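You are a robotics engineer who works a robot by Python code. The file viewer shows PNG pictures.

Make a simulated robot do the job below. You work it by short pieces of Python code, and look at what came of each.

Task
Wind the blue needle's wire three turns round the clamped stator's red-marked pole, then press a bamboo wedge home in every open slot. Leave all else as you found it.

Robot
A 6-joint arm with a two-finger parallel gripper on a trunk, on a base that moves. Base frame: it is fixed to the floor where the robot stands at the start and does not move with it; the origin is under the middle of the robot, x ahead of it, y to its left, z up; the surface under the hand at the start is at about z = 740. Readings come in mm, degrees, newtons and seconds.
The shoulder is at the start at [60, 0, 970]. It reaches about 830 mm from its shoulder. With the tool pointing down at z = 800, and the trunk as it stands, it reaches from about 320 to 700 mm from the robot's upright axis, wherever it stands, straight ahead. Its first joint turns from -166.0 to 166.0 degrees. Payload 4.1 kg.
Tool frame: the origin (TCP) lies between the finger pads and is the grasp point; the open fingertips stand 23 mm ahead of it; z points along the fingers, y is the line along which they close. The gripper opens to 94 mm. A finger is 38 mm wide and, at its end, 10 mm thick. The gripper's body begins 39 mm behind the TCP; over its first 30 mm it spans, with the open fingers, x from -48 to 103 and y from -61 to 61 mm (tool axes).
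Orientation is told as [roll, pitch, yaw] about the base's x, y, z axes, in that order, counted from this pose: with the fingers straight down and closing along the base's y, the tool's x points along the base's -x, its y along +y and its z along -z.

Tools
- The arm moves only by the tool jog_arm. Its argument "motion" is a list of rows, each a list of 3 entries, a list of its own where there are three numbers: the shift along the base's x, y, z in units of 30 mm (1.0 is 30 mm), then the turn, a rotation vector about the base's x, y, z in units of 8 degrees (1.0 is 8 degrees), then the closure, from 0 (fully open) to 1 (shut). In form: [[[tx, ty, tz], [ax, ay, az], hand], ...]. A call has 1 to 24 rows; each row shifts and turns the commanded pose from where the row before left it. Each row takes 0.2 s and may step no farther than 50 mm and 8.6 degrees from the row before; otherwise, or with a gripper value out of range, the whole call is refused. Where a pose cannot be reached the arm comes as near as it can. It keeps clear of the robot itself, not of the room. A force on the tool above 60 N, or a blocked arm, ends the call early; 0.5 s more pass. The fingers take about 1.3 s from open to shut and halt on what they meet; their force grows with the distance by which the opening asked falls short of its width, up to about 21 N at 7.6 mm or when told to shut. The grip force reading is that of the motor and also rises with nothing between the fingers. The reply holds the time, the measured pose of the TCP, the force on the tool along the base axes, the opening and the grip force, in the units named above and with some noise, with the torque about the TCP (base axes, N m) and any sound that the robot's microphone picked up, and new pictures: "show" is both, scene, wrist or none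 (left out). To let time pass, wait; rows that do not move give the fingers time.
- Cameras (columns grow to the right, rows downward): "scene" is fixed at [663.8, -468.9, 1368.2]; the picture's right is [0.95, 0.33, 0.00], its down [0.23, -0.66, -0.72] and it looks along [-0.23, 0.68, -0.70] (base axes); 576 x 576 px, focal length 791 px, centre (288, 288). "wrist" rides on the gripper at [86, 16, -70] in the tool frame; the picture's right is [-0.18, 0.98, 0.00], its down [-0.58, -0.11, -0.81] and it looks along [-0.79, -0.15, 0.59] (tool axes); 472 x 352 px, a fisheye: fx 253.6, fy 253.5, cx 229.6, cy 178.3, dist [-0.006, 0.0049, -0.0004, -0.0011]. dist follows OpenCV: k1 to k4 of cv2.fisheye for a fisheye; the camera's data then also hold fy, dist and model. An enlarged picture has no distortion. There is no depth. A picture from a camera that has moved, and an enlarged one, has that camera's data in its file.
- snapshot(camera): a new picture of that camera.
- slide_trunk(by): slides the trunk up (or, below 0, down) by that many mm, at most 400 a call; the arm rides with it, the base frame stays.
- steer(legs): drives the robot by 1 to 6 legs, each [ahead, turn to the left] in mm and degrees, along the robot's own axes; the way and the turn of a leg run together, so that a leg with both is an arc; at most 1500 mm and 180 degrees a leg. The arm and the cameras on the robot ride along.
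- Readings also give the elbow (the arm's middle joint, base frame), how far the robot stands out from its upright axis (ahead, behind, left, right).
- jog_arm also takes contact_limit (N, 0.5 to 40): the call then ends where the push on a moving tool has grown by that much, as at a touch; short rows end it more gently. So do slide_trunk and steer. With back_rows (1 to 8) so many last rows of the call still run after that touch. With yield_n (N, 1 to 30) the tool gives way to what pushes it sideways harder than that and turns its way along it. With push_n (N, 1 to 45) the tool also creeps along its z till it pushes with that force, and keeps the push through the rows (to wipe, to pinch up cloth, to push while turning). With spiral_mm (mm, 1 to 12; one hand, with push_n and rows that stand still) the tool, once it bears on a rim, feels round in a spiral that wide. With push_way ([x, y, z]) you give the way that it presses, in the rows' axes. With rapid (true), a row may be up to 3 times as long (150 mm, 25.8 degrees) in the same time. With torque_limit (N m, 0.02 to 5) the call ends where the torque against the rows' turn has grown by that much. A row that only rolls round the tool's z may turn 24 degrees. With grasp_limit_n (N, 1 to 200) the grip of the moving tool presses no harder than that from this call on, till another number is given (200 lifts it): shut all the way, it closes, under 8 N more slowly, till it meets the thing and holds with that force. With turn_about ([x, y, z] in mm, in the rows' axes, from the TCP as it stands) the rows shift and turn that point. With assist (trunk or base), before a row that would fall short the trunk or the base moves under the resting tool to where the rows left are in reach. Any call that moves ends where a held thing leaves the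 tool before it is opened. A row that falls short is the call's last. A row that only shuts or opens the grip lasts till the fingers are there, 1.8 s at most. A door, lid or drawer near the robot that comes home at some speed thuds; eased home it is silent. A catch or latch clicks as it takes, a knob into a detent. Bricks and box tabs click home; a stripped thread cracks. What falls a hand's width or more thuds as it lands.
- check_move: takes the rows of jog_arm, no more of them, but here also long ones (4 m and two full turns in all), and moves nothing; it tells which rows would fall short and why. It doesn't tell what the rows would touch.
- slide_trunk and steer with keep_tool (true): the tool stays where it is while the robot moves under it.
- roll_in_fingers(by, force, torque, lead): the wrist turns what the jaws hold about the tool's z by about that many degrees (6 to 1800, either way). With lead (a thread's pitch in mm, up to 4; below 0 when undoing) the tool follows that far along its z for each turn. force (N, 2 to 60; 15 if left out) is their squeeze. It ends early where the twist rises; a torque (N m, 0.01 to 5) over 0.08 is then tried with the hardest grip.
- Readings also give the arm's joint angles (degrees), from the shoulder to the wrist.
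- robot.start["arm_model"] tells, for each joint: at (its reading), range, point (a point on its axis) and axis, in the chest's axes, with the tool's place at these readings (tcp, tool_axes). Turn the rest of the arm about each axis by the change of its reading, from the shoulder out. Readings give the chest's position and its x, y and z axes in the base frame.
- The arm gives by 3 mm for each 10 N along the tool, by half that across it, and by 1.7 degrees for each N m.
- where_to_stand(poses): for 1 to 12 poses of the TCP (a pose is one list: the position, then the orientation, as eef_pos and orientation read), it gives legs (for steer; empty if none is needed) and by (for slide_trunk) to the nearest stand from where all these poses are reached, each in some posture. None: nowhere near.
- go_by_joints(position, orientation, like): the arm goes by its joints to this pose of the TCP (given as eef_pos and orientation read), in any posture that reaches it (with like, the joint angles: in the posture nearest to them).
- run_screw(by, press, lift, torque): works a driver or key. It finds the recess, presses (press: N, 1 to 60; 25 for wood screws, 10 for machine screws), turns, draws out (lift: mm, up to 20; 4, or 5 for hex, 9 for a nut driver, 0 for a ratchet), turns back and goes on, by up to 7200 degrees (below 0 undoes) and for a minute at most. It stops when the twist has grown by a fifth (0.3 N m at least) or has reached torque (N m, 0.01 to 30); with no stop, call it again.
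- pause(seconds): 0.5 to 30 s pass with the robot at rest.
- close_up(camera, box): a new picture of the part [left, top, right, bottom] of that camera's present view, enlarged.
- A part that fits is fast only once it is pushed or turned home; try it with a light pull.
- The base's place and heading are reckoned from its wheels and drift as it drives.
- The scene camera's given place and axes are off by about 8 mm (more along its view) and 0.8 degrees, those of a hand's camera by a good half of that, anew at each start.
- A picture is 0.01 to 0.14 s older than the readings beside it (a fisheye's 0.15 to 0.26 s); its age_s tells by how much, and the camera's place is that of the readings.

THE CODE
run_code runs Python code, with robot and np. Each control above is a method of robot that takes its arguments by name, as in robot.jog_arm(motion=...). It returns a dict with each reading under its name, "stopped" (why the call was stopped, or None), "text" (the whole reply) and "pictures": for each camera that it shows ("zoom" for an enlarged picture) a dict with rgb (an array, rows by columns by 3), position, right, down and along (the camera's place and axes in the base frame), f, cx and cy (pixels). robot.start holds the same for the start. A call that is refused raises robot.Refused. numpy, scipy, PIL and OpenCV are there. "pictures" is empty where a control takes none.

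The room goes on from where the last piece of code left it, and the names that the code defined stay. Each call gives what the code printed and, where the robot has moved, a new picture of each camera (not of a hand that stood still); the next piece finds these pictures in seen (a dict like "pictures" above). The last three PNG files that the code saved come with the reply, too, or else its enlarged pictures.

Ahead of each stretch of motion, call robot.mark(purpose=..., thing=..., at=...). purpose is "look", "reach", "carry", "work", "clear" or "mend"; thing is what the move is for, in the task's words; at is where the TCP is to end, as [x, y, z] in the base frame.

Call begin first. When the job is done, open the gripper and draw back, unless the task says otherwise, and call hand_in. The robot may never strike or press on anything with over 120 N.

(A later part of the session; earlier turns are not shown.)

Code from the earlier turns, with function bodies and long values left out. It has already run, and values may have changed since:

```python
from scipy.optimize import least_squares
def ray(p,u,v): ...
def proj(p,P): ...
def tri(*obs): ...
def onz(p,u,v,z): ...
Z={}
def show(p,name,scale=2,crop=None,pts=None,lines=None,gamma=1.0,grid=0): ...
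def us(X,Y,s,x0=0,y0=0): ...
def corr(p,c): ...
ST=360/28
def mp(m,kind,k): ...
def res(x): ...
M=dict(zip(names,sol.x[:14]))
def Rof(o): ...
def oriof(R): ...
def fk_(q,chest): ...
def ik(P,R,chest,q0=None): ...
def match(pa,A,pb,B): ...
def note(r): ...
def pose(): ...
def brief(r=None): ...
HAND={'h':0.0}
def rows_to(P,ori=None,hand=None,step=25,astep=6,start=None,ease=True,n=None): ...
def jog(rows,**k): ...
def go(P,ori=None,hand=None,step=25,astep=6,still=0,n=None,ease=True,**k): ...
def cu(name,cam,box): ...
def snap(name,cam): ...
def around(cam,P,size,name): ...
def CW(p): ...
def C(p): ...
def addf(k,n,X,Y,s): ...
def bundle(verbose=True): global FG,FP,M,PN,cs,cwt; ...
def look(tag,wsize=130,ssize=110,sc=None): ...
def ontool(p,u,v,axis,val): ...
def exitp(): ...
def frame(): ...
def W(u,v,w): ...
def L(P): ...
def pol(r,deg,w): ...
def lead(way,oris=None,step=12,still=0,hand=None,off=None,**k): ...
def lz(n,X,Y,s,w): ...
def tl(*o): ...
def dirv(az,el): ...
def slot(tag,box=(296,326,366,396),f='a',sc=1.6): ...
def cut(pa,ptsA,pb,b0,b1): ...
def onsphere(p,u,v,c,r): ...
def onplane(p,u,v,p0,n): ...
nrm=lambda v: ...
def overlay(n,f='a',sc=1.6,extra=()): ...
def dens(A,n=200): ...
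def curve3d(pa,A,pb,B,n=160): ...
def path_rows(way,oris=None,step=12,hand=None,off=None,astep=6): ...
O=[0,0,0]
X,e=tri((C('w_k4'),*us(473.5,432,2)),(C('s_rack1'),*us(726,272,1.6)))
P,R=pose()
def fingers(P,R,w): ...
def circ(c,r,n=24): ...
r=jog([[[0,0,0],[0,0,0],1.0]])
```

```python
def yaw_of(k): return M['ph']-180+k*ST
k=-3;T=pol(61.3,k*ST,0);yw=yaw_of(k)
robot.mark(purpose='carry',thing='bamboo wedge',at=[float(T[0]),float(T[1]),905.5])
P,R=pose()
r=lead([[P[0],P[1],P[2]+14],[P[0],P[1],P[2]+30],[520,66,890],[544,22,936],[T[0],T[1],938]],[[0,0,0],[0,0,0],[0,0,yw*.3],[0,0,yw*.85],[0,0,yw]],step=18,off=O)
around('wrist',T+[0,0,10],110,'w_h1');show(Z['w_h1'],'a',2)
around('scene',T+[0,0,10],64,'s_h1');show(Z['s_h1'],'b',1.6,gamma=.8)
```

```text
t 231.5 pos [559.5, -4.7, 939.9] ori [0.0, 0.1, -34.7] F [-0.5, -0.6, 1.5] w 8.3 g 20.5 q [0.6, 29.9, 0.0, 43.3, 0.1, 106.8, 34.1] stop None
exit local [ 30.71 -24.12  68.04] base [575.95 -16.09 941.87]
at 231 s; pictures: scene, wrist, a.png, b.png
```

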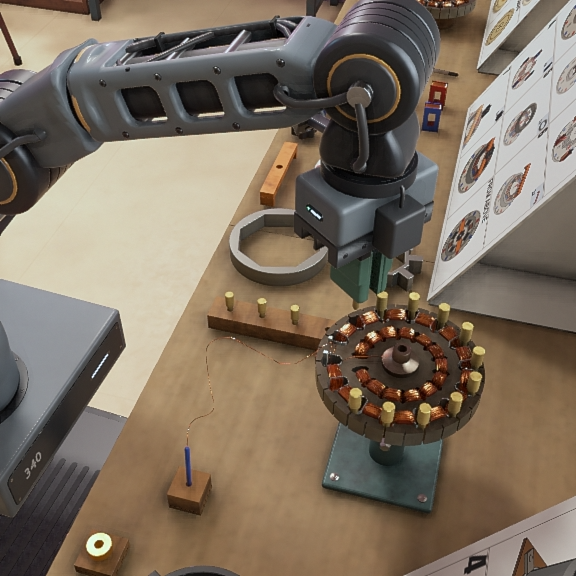

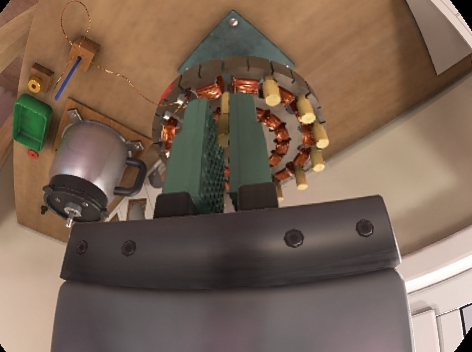

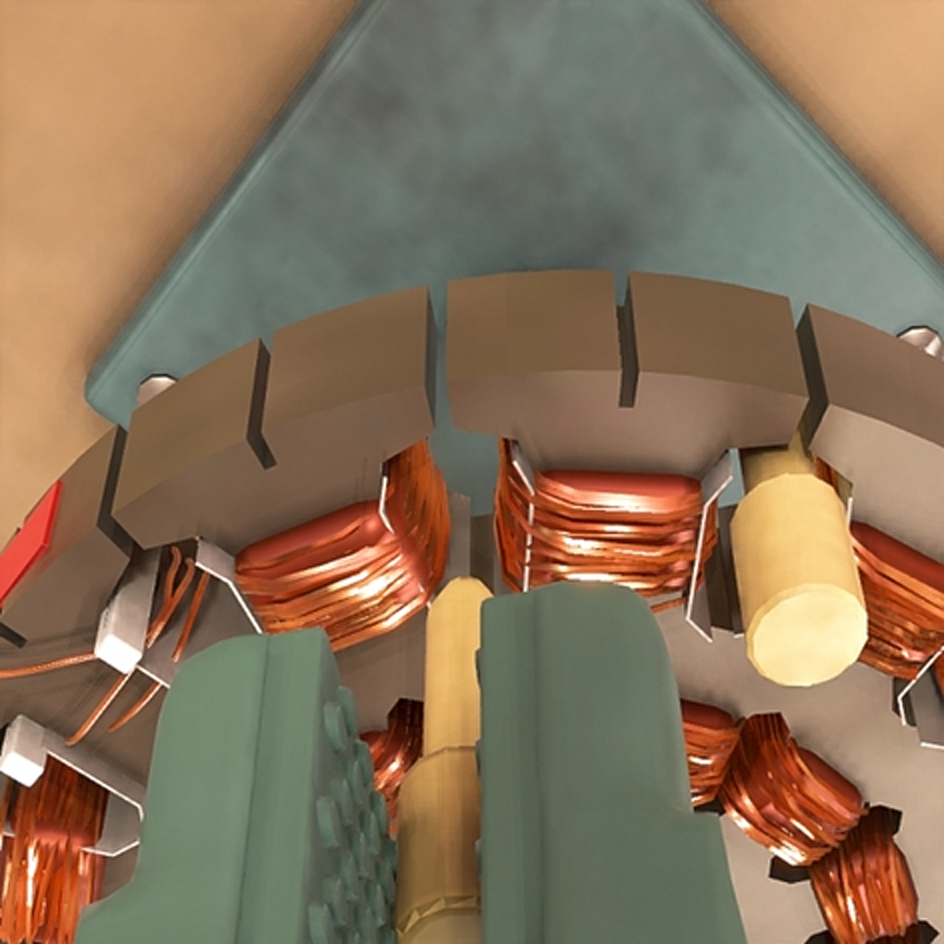

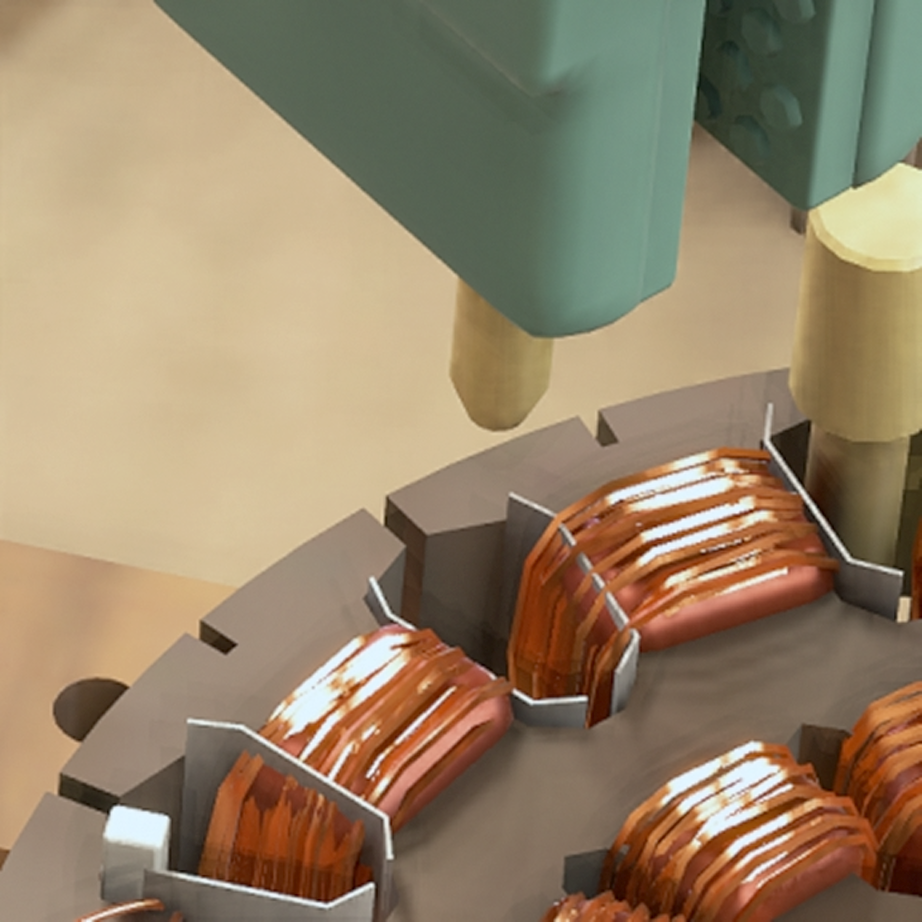

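```python
def WT(k,r,t,w):
    a=np.radians(M['ph']+k*ST);return np.array([M['cx']+r*np.cos(a)-t*np.sin(a),M['cy']+r*np.sin(a)+t*np.cos(a),M['zt']+w])
def LT(k,P):
    a=np.radians(M['ph']+k*ST);d=np.array(P)-[M['cx'],M['cy'],M['zt']];return np.array([d[0]*np.cos(a)+d[1]*np.sin(a),-d[0]*np.sin(a)+d[1]*np.cos(a),d[2]])
def smodel(ks):
    Ls=[]
    for k in ks:
        for s in(-1,1):
            Ls.append([WT(k,M['R'],s*.8,-16),WT(k,M['R'],s*.8,0),WT(k,M['rsi'],s*.8,0)])
        Ls.append([WT(k+1,M['R'],-.5,0),WT(k+1,M['rni'],-.5,0),WT(k+1,M['rni'],.5,0),WT(k+1,M['R'],.5,0)])
        Ls.append(circ(WT(k,61.3,0,0),3))
        if abs(k)>3: Ls.append(circ(WT(k,61.3,0,M['hw']),4.5))
    return [np.array(l) for l in Ls]
X,e=tri((C('w_h1'),*us(464,592,2)),(C('s_h1'),*us(497,414,1.6)));P,R=pose();print(X,e,'slot frame',LT(-3,X),'tool',R.T@(X-P))
for n,f,s in(('s_h1','a',1.6),('w_h1','b',2)):
    q=C(n);show(Z[n],f,s,lines=[proj(q,l) for l in smodel([-7,-5,-3,-1,1])]+[proj(q,circ(X,1.5)),proj(q,circ(X+[0,0,3],3))],gamma=.8)
```

```text
[559.22  -4.89 889.7 ] [0.66, 0.66] slot frame [59.18  0.66 15.88] tool [ 0.04 -0.32 50.2 ]
at 231 s; pictures: a.png, b.png
```

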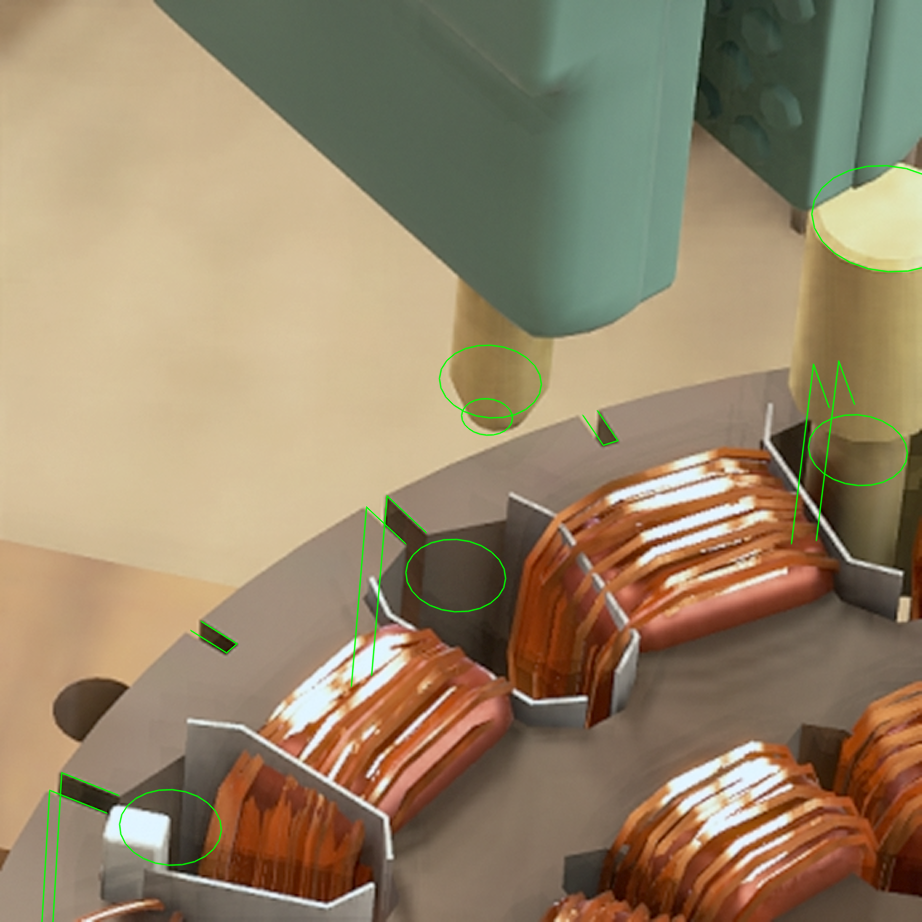

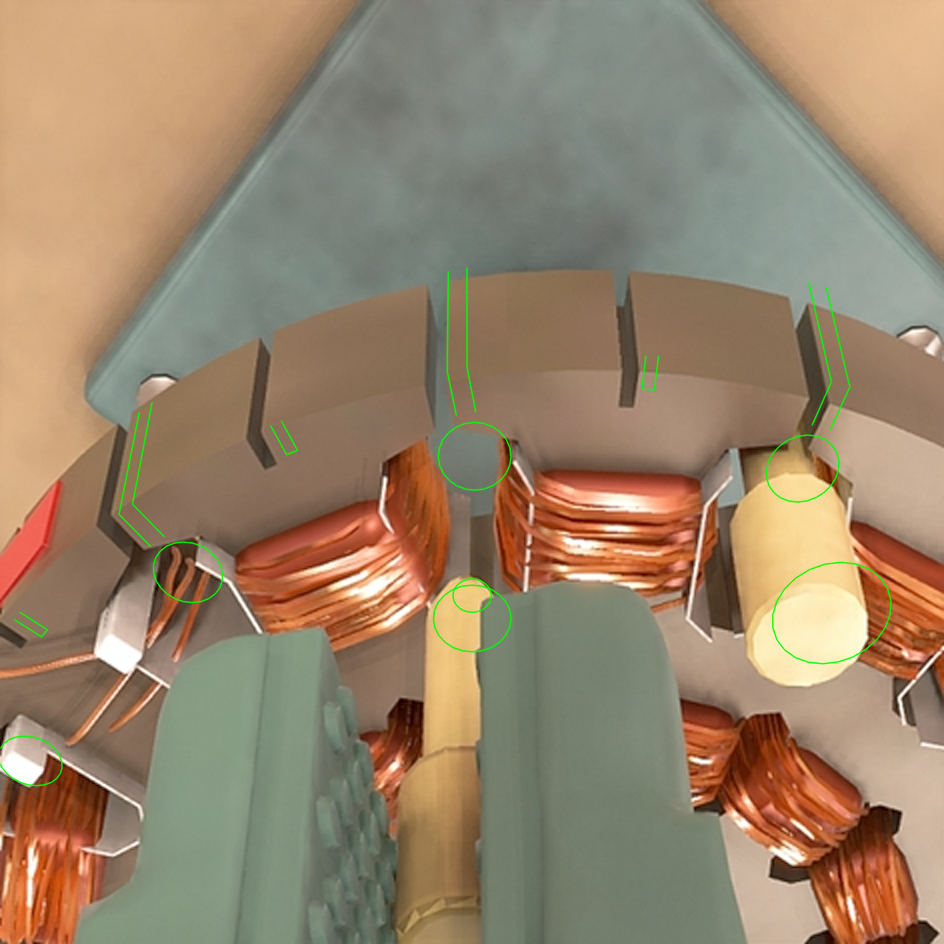

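```python
def reg(n,cor,s=2):
    q=C(n);Pw=np.array([c[0] for c in cor]);uv=np.array([us(c[1],c[2],s) for c in cor])
    def f(x):
        qq=corr(q,x);d=np.linalg.norm(Pw-q['position'],axis=1)[:,None]
        return np.r_[((proj(qq,Pw)-uv)*d/q['f']/.15).ravel(),x[:3]/2,x[3:]/.3]
    so=least_squares(f,np.zeros(6));print('reg',so.x,'res',np.abs(so.fun[:-6]).max()*.15)
    return corr(q,so.x)
Rr=M['R']
q=reg('w_h1',[(WT(-3,Rr,0,0),439,379),(WT(-3,M['rsi'],0,0),445,426.5),(WT(-3,Rr,0,-16),437,284),(WT(-4,M['rni'],0,0),627,406),(WT(-2,M['rni'],0,0),270,464),(WT(-5,61.3,0,M['hw']),806,634),(WT(-1,Rr,0,0),105,520)])
X,e=tri((q,*us(464,592,2)),(C('s_h1'),*us(497,414,1.6)));print(X,e,LT(-3,X))
show(Z['w_h1'],'b',2,lines=[proj(q,l) for l in smodel([-7,-5,-3,-1,1])]+[proj(q,circ(X,1.5)),proj(q,circ(X+[0,0,3],3)),proj(q,circ(X+[0,0,24],4.5)),proj(q,circ(X+[0,0,39],4.5))],gamma=.8)
for XY in[(464,592),(455,776),(446,930)]: print(ontool('w_h1',*us(*XY,2),1,-0.5))
```

```text
reg [ 0.51  1.44 -0.77 -0.08  0.13  0.48] res 0.36328171784900126
[559.49  -3.46 888.6 ] [0.06, 0.06] [59.77 -0.68 14.77]
[ 2.28 -0.5  47.51]
[ 5.46 -0.5  22.53]
[ 8.   -0.5   5.57]
at 231 s; pictures: b.png
```

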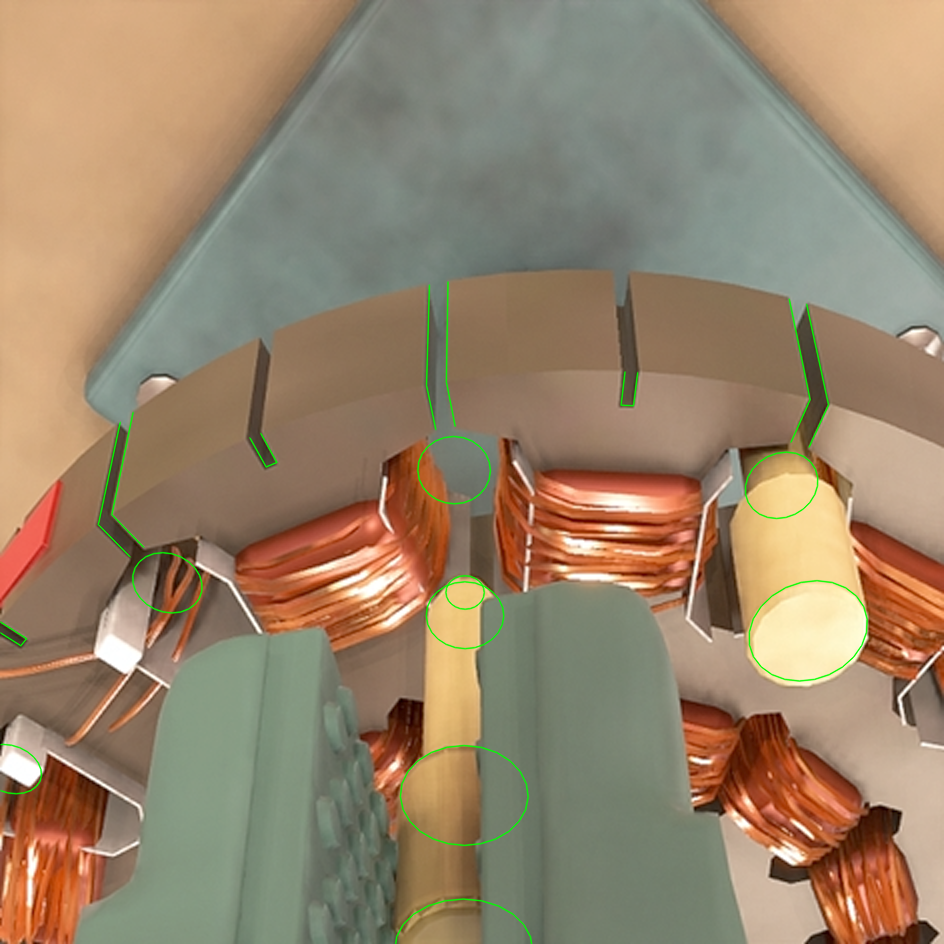

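```python
P,R=pose();d=WT(-3,61.3,0,2.5)-X;print(d)
r=go(P+d,[0,0,yaw_of(-3)],step=8,contact_limit=4)
around('wrist',T+[0,0,5],110,'w_h2');around('scene',T+[0,0,5],64,'s_h2')
for n,f,s in(('s_h2','a',1.6),('w_h2','b',2)):
    q=C(n);show(Z[n],f,s,lines=[proj(q,l) for l in smodel([-7,-5,-3,-1,1])] if n[0]=='s' else None,gamma=.8)
```

```text
[ -1.64   0.32 -12.27]
t 232.6 pos [558.1, -4.1, 928.0] ori [0.0, 0.0, -34.6] F [-0.1, -0.3, -0.2] w 8.3 g 21.8 q [0.5, 28.0, 0.0, 48.6, 0.1, 103.4, 34.1] stop None
at 233 s; pictures: scene, wrist, a.png, b.png
```

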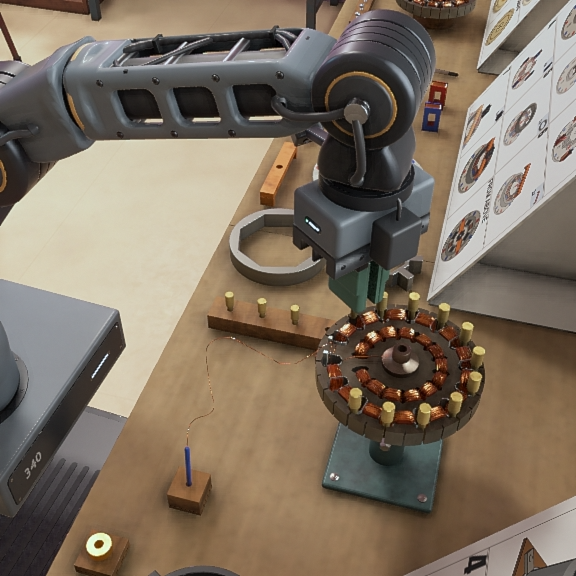

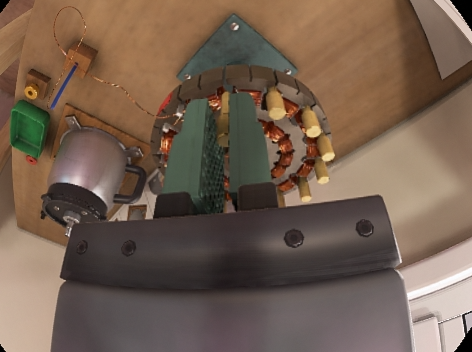

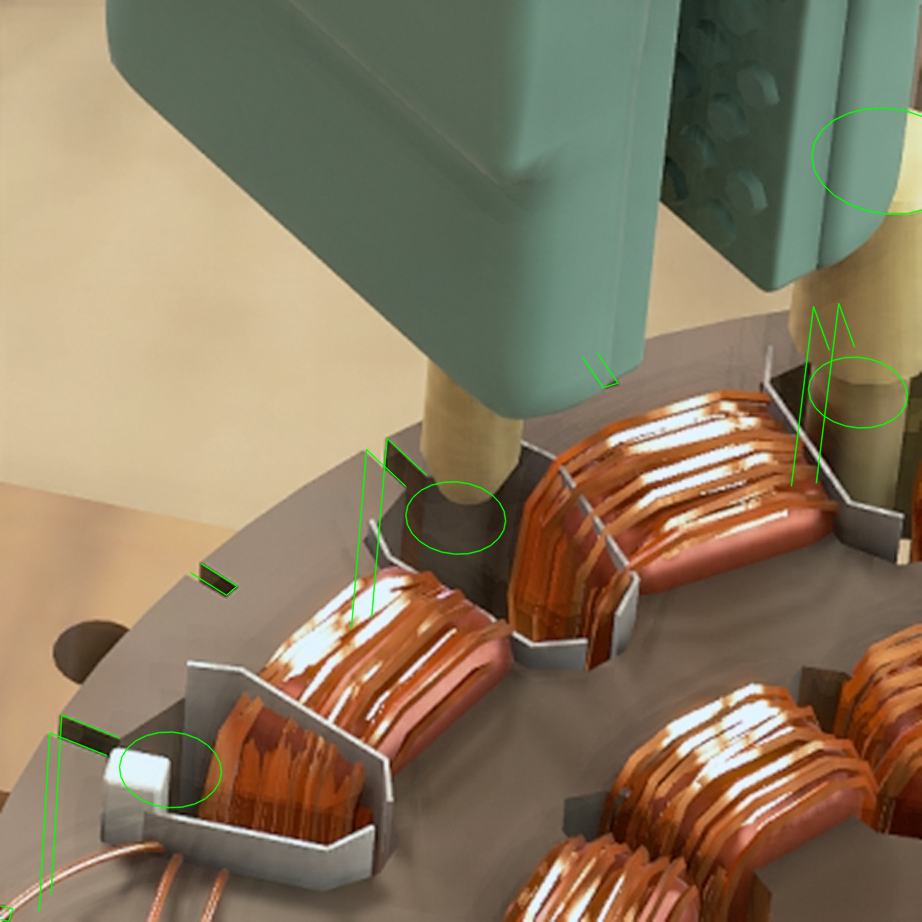

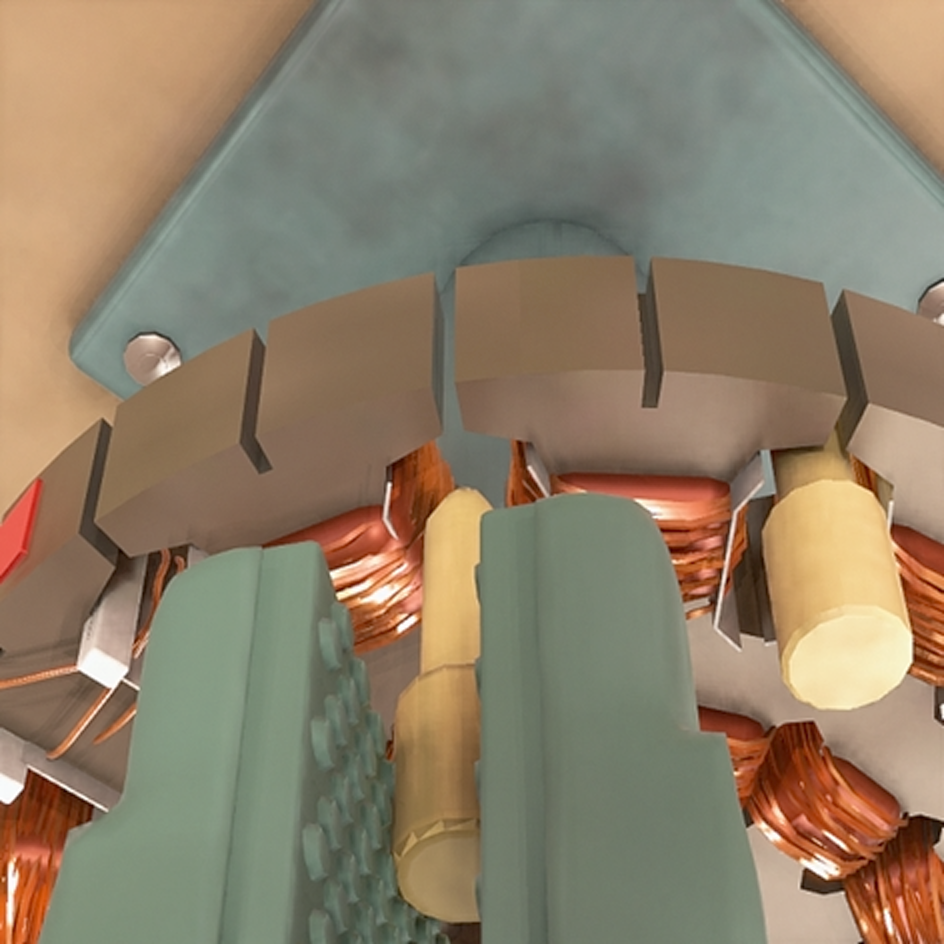

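```python
q=reg('w_h2',[(WT(-3,Rr,0,0),446,384),(WT(-3,M['rsi'],0,0),453,431),(WT(-3,Rr,0,-16),446,270),(WT(-4,M['rni'],0,0),650,407),(WT(-2,M['rni'],0,0),264,471),(WT(-5,61.3,0,M['hw']),846,657),(WT(-1,Rr,0,0),88,524)])
X,e=tri((q,*us(464,503,2)),(C('s_h2'),*us(467,487,1.6)));print(X,e,LT(-3,X))
```

```text
reg [ 0.48  0.39  0.03 -0.19  0.07  0.25] res 0.17506822011082285
[558.34  -3.35 876.82] [0.13, 0.13] [60.78 -0.11  3.  ]
at 233 s; pictures: none, as the robot has not moved
```

```python
P,R=pose();d=WT(-3,61.3,0,3)-X;d[2]=0
robot.mark(purpose='work',thing='bamboo wedge',at=[float(P[0]+d[0]),float(P[1]+d[1]),906.0])
rows=[[list((d+[0,0,-2.5])/30),[0,0,0],1.0]]+[[[0,0,-3/30],[0,0,0],1.0]]*7
r=jog(rows,contact_limit=8);brief(r);print(r['text'])
around('wrist',T+[0,0,5],110,'w_h3');around('scene',T+[0,0,5],64,'s_h3')
show(Z['s_h3'],'a',1.6,gamma=.8);show(Z['w_h3'],'b',2,gamma=.8)
```

```text
t 234.4 pos [558.1, -4.8, 907.2] ori [0.2, -0.1, -34.6] F [1.0, -0.5, 4.7] w 8.3 g 20.7 q [0.5, 25.9, 0.0, 55.7, 0.0, 98.2, 34.2] stop None
clock: 234.4
eef_pos: [558.1, -4.8, 907.2]
orientation: [0.2, -0.1, -34.6]
force: [1.0, -0.5, 4.7]
moment: [0.01, 0.0, -0.01]
width: 8.3
grip_force: 20.7
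joint angles: [0.5, 25.9, 0.0, 55.7, 0.0, 98.2, 34.2]
elbow: [226.2, 0.4, 999.8]
joints allow a turn about the tool's z of: [130.0, -200.0]
trunk travel left (down, up): [-162.0, 428.0]
robot x, y, heading: [-0.4, 2.3, -0.1]
stands out: [606.0, 255.0, 274.0, 268.0]
chest position: [-0.5, -0.4, 732.7]
chest axes: [[1.0, 0.0, 0.0002], [0.0, 1.0, -0.0001], [-0.0002, 0.0001, 1.0]]
heard: snap
at 234 s; pictures: scene, wrist, a.png, b.png
```

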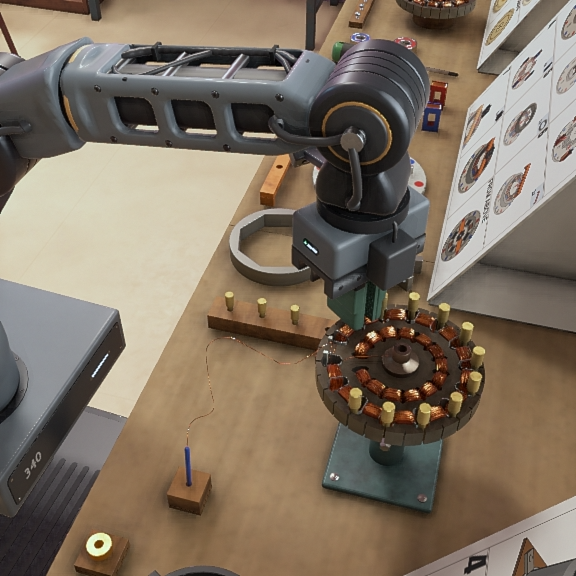

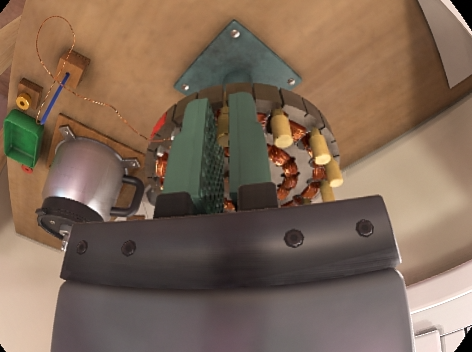

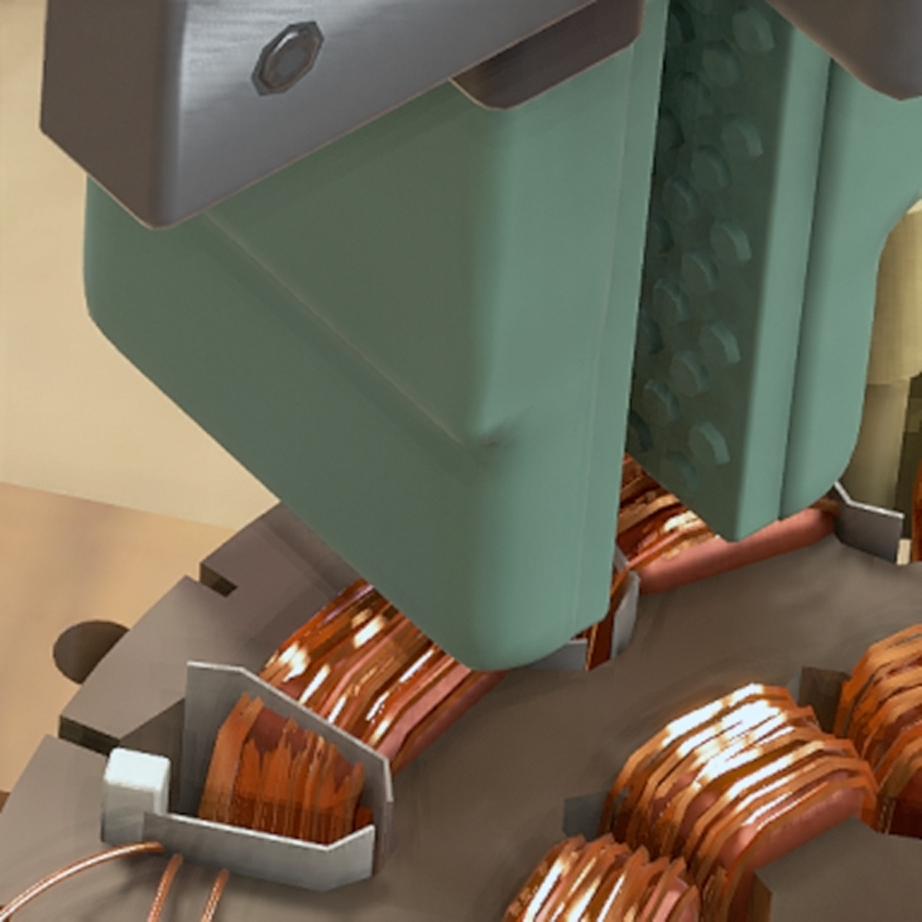

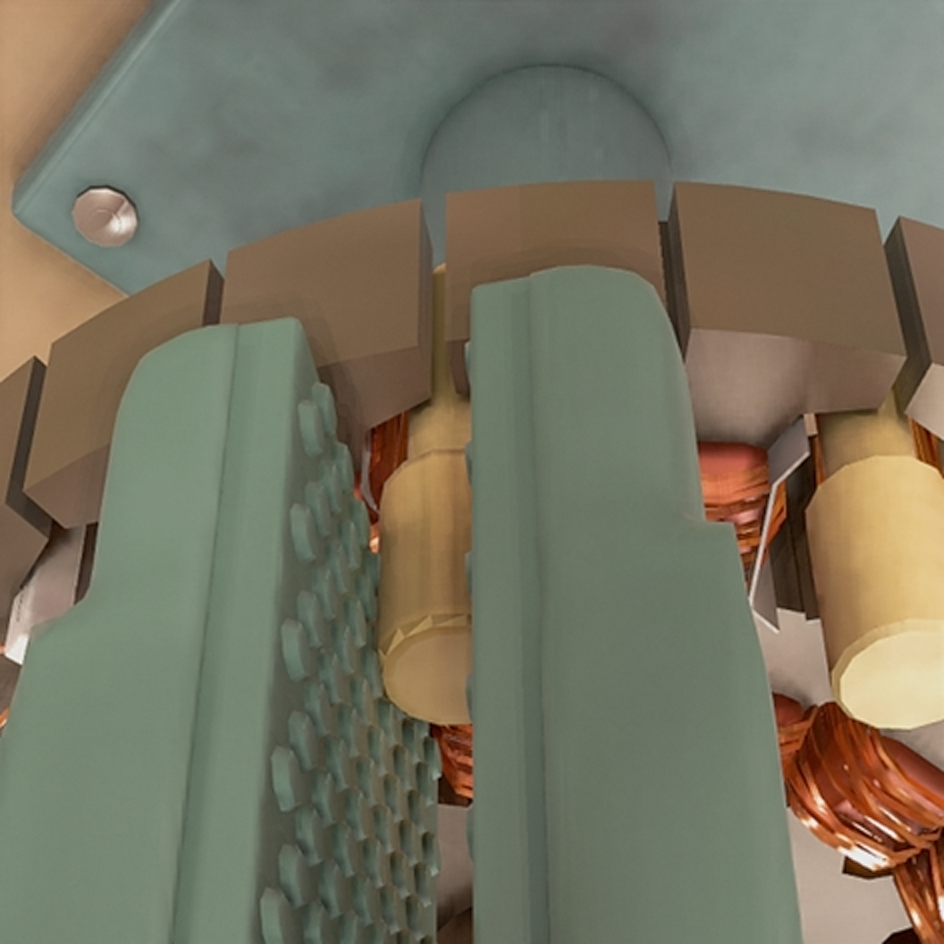

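```python
def st(n,h=None): return [[[0,0,0],[0,0,0],HAND['h'] if h is None else h]]*n
def dz(z,h=None): return [[[0,0,z/30],[0,0,0],HAND['h'] if h is None else h]]
def mean(r): 
    return [l for l in r['text'].split('\n') if 'mean' in l or 'heard' in l or 'stop' in l]
r=jog(dz(-1.5)+dz(-1.5)+st(2),contact_limit=15);brief(r);print(mean(r))
around('wrist',T+[0,0,5],110,'w_h4');show(Z['w_h4'],'a',2,gamma=.8)
```

```text
t 235.4 pos [557.9, -4.7, 907.1] ori [0.2, -0.4, -34.6] F [3.0, -0.1, 12.7] w 8.3 g 20.8 q [0.5, 25.6, 0.0, 56.1, 0.1, 97.8, 34.2] stop None
['mean force: [3.06, -0.18, 12.54]']
at 235 s; pictures: scene, wrist, a.png
```

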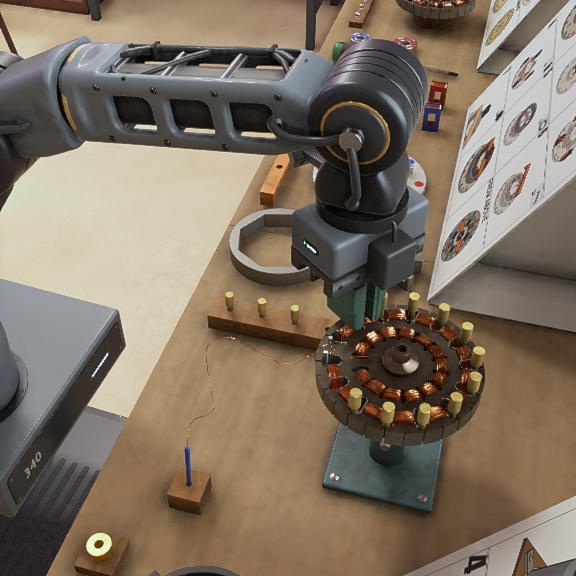

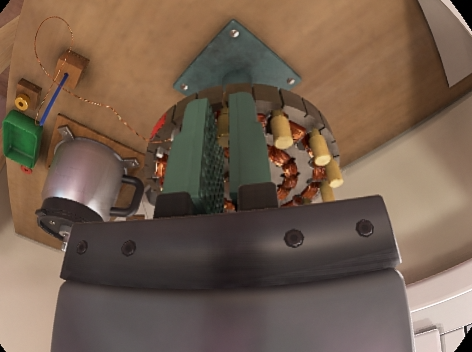

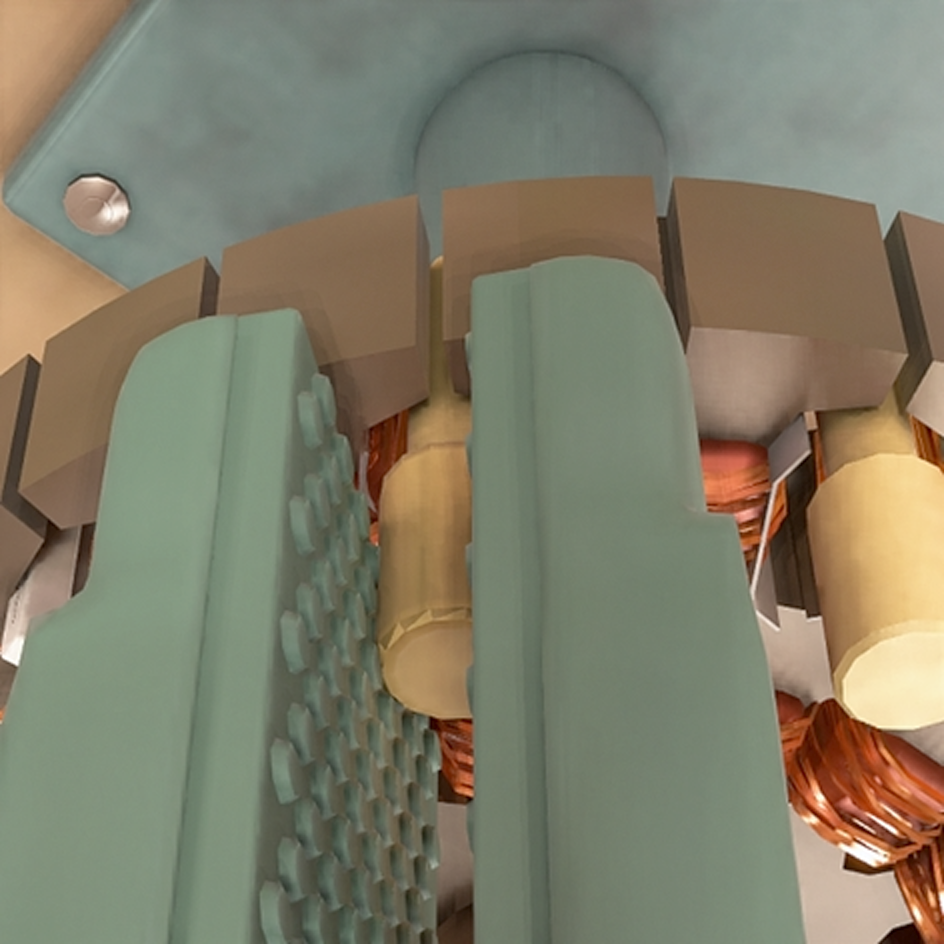

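```python
q=reg('w_h4',[(WT(-3,M['rsi'],0,0),441,394),(WT(-3,Rr,0,-16),430,193),(WT(-3,Rr,0.8,0),414,345),(WT(-5,61.3,0,M['hw']),905,676),(WT(-5,Rr,0.8,0),908,354),(WT(-5,Rr,0,-16),888,208),(WT(-1,Rr,-0.8,0),19,490),(WT(-4,Rr,0,-16),664,178)])
show(Z['w_h4'],'b',2,lines=[proj(q,l) for l in smodel([-7,-5,-3,-1,1])]+[proj(q,circ(WT(k,61.3,0,w),4.5)) for k in(-3,-5) for w in (19.9,5)],gamma=.8)
```

```text
reg [ 1.39  1.27  0.16 -0.47  0.21  0.03] res 0.23057699987905664
at 235 s; pictures: b.png
```

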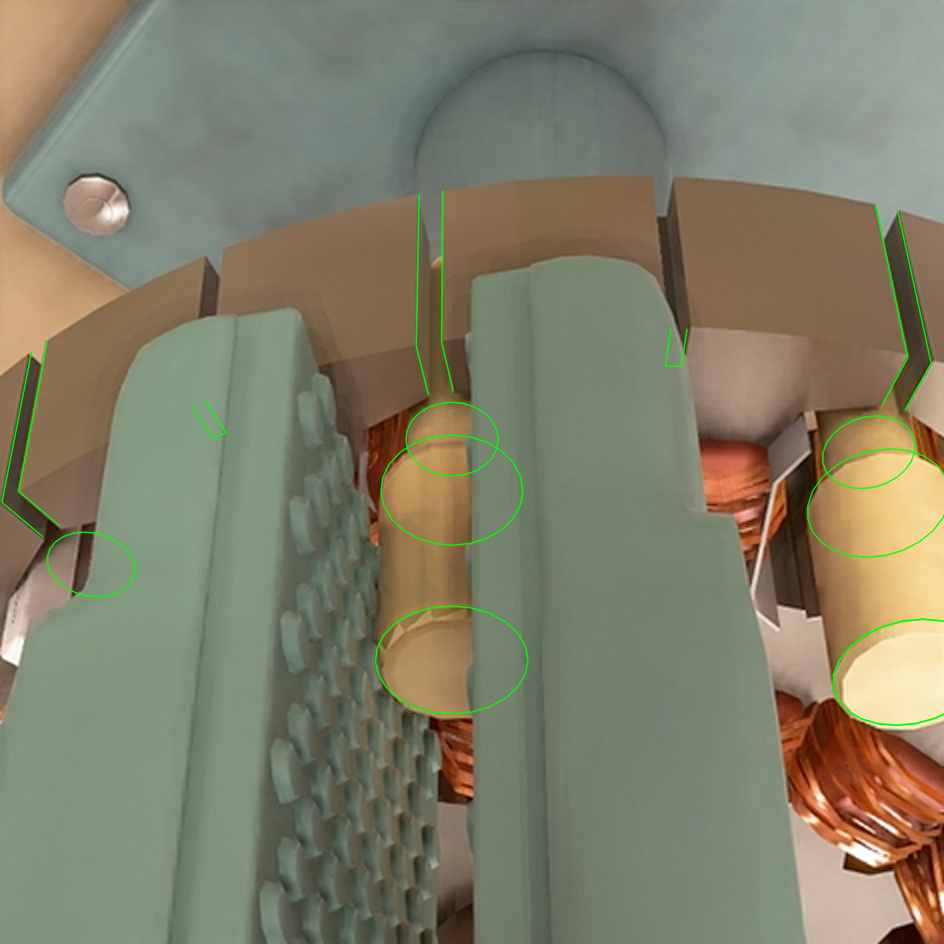

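```python
r=jog(dz(2.5)+dz(2.2)+dz(1.1)+st(2));brief(r);print(mean(r))
```

```text
t 236.5 pos [558.1, -4.7, 907.1] ori [0.1, 0.0, -34.5] F [-0.3, 0.4, -0.7] w 8.3 g 21.2 q [0.5, 26.0, 0.0, 55.4, 0.0, 98.5, 34.2] stop None
['mean force: [0.49, -0.03, -0.03]']
at 237 s; pictures: scene, wrist
```

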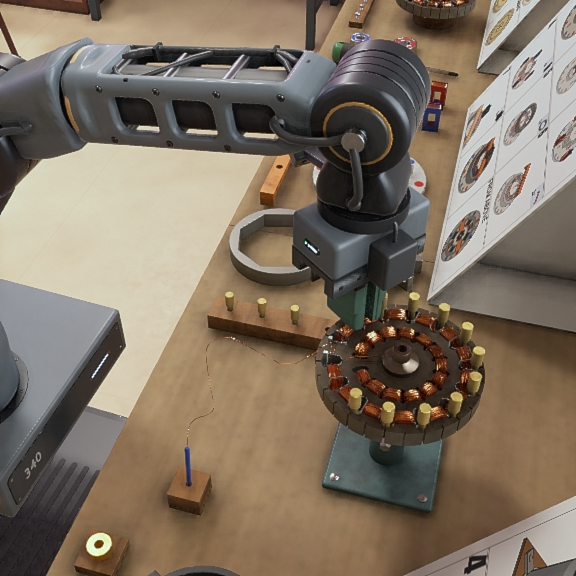

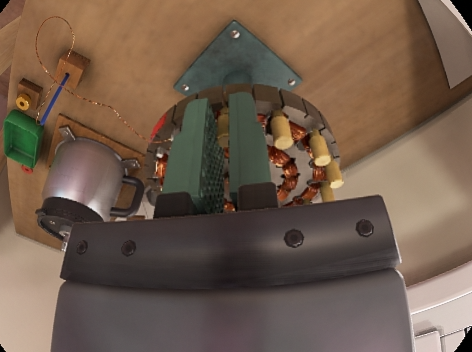

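```python
r=jog(dz(1.0)+dz(0.8)+st(2));brief(r);print(mean(r))
```

```text
t 237.4 pos [558.2, -4.7, 907.1] ori [0.1, 0.1, -34.5] F [-1.9, 0.5, -5.7] w 8.3 g 20.6 q [0.5, 26.1, 0.0, 55.3, 0.0, 98.7, 34.2] stop None
['mean force: [-1.51, 0.14, -5.43]']
at 237 s; pictures: scene, wrist
```

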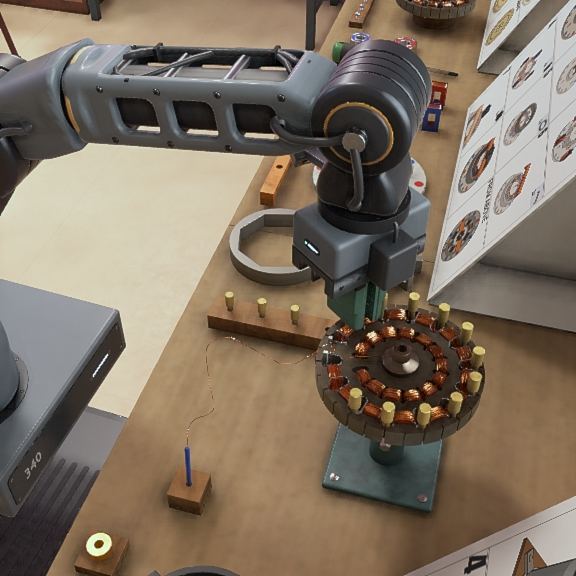

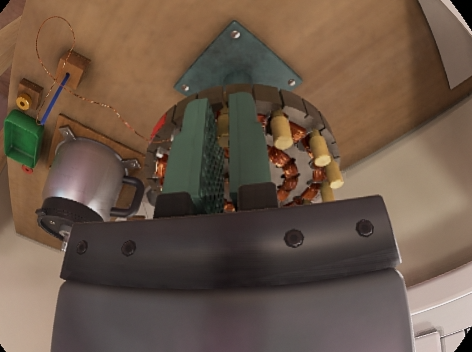

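```python
RW={i:onz(C(n),*us(x,y,1.6),782.3) for i,n,x,y in((1,'s_rack2',133,131),(2,'s_rack2',433,191),(3,'s_rack2',737,254),(4,'s_rack1',726,272))};print(RW)
P,R=pose()
robot.mark(purpose='clear',thing='bamboo wedge',at=[float(P[0]),float(P[1]),928.0])
r=jog([[[0,0,0],[0,0,0],0.835]]);brief(r)
G=RW[3]+[-0.5,-1.0,0]
robot.mark(purpose='reach',thing='bamboo wedge',at=[float(G[0]),float(G[1]),794.5])
yw=yaw_of(-3)
r=lead([[P[0],P[1],P[2]+19],[P[0]-14,P[1]+14,P[2]+28],[498,62,895],[G[0]+1,G[1]-.5,846],[G[0],G[1],819]],[[0,0,yw],[0,0,yw*.9],[0,0,yw*.25],[0,0,0],[0,0,0]],step=20,off=O,hand=0.8)
around('wrist',RW[3],110,'w_k3');show(Z['w_k3'],'b',2)
around('scene',W(55,0,5),90,'s_c1');show(Z['s_c1'],'a',1.6,gamma=.8)
```

```text
{1: array([406.42,  74.07, 782.3 ]), 2: array([442.26,  76.62, 782.3 ]), 3: array([478.12,  78.83, 782.3 ]), 4: array([514.24,  81.13, 782.3 ])}
t 238.8 pos [557.9, -4.6, 906.9] ori [0.2, 0.0, -34.5] F [-0.4, 0.5, 0.0] w 15.1 g 0.1 q [0.5, 25.9, 0.0, 55.7, 0.1, 98.4, 34.2] stop None
t 241.5 pos [476.4, 79.3, 821.8] ori [-0.3, -0.1, -0.2] F [-1.0, -0.1, -0.4] w 19.0 g 0.1 q [-10.9, 9.5, 0.0, 92.9, -0.3, 77.6, 11.2] stop None
exit local [ 103.88 -124.43  -49.99] base [496.4   79.24 823.83]
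at 242 s; pictures: scene, wrist, b.png, a.png
```

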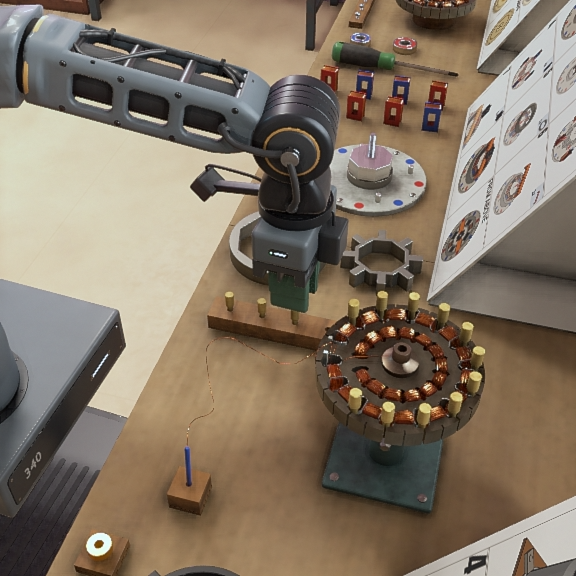

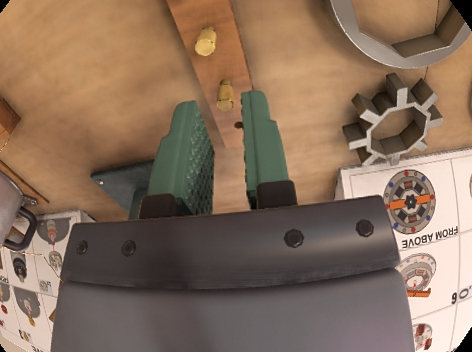

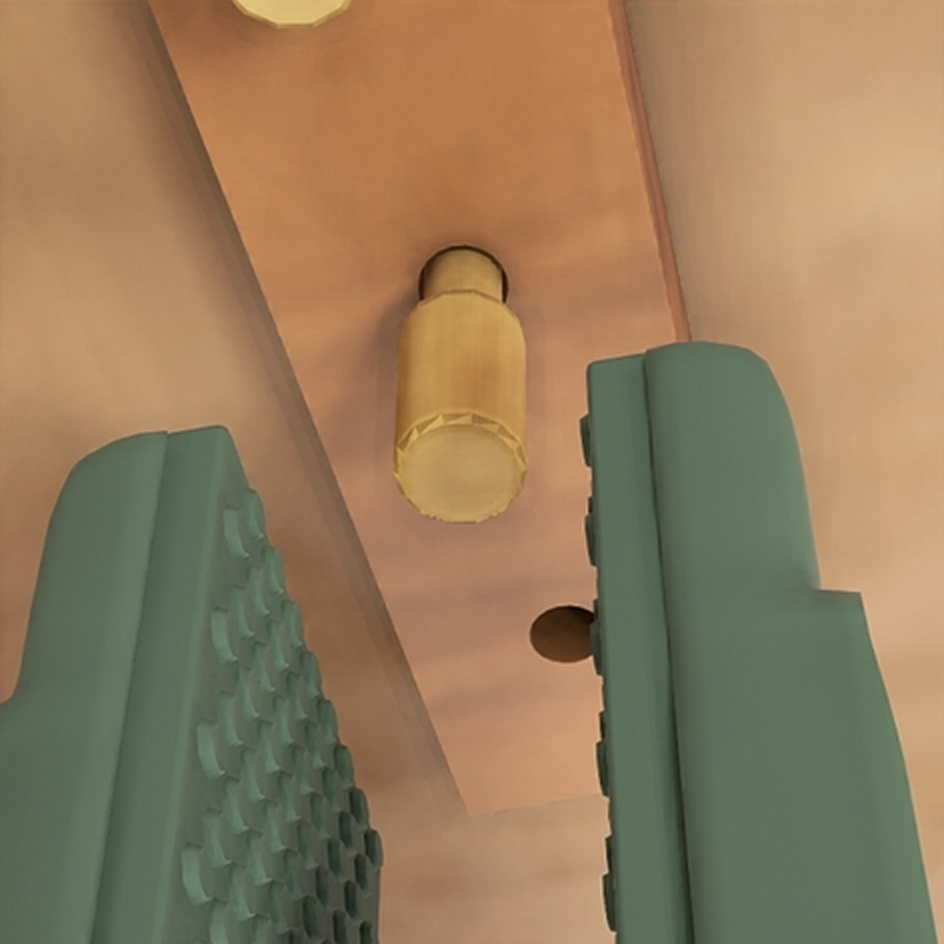

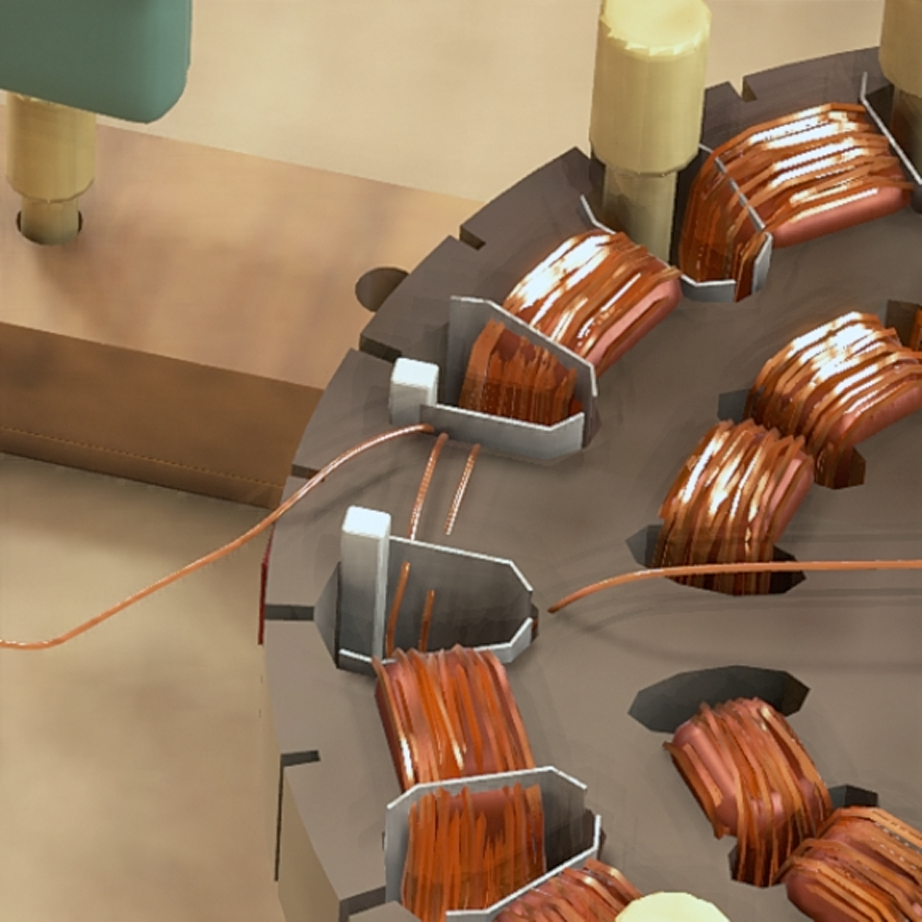

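```python
def grip_target(n,XY,i):
    P,R=pose();X=onz(C(n),*us(*XY,2),782.0);t=R.T@(X-P);print('head',X,'tool',t,'scene',RW[i])
    return X
X=grip_target('w_k3',(460,469),3)
G=np.array([RW[3][0]-1.0,X[1]+0.0,794.0]);print(G)
robot.mark(purpose='reach',thing='bamboo wedge',at=[float(x) for x in G])
rows=rows_to(G,[0,0,0],0.8,14)
r=jog(rows);brief(r)
around('wrist',RW[3],110,'w_g3');show(Z['w_g3'],'b',2)
```

```text
head [474.93  78.41 782.  ] tool [ 1.54 -0.69 39.8 ] scene [478.12  78.83 782.3 ]
[477.12  78.41 794.  ]
t 242.5 pos [478.0, 78.1, 791.6] ori [0.2, 0.2, -0.3] F [1.8, 0.1, -0.9] w 19.0 g 0.1 q [-10.5, 10.5, 0.0, 96.4, 0.2, 73.2, 10.7] stop None
at 243 s; pictures: scene, wrist, b.png
```

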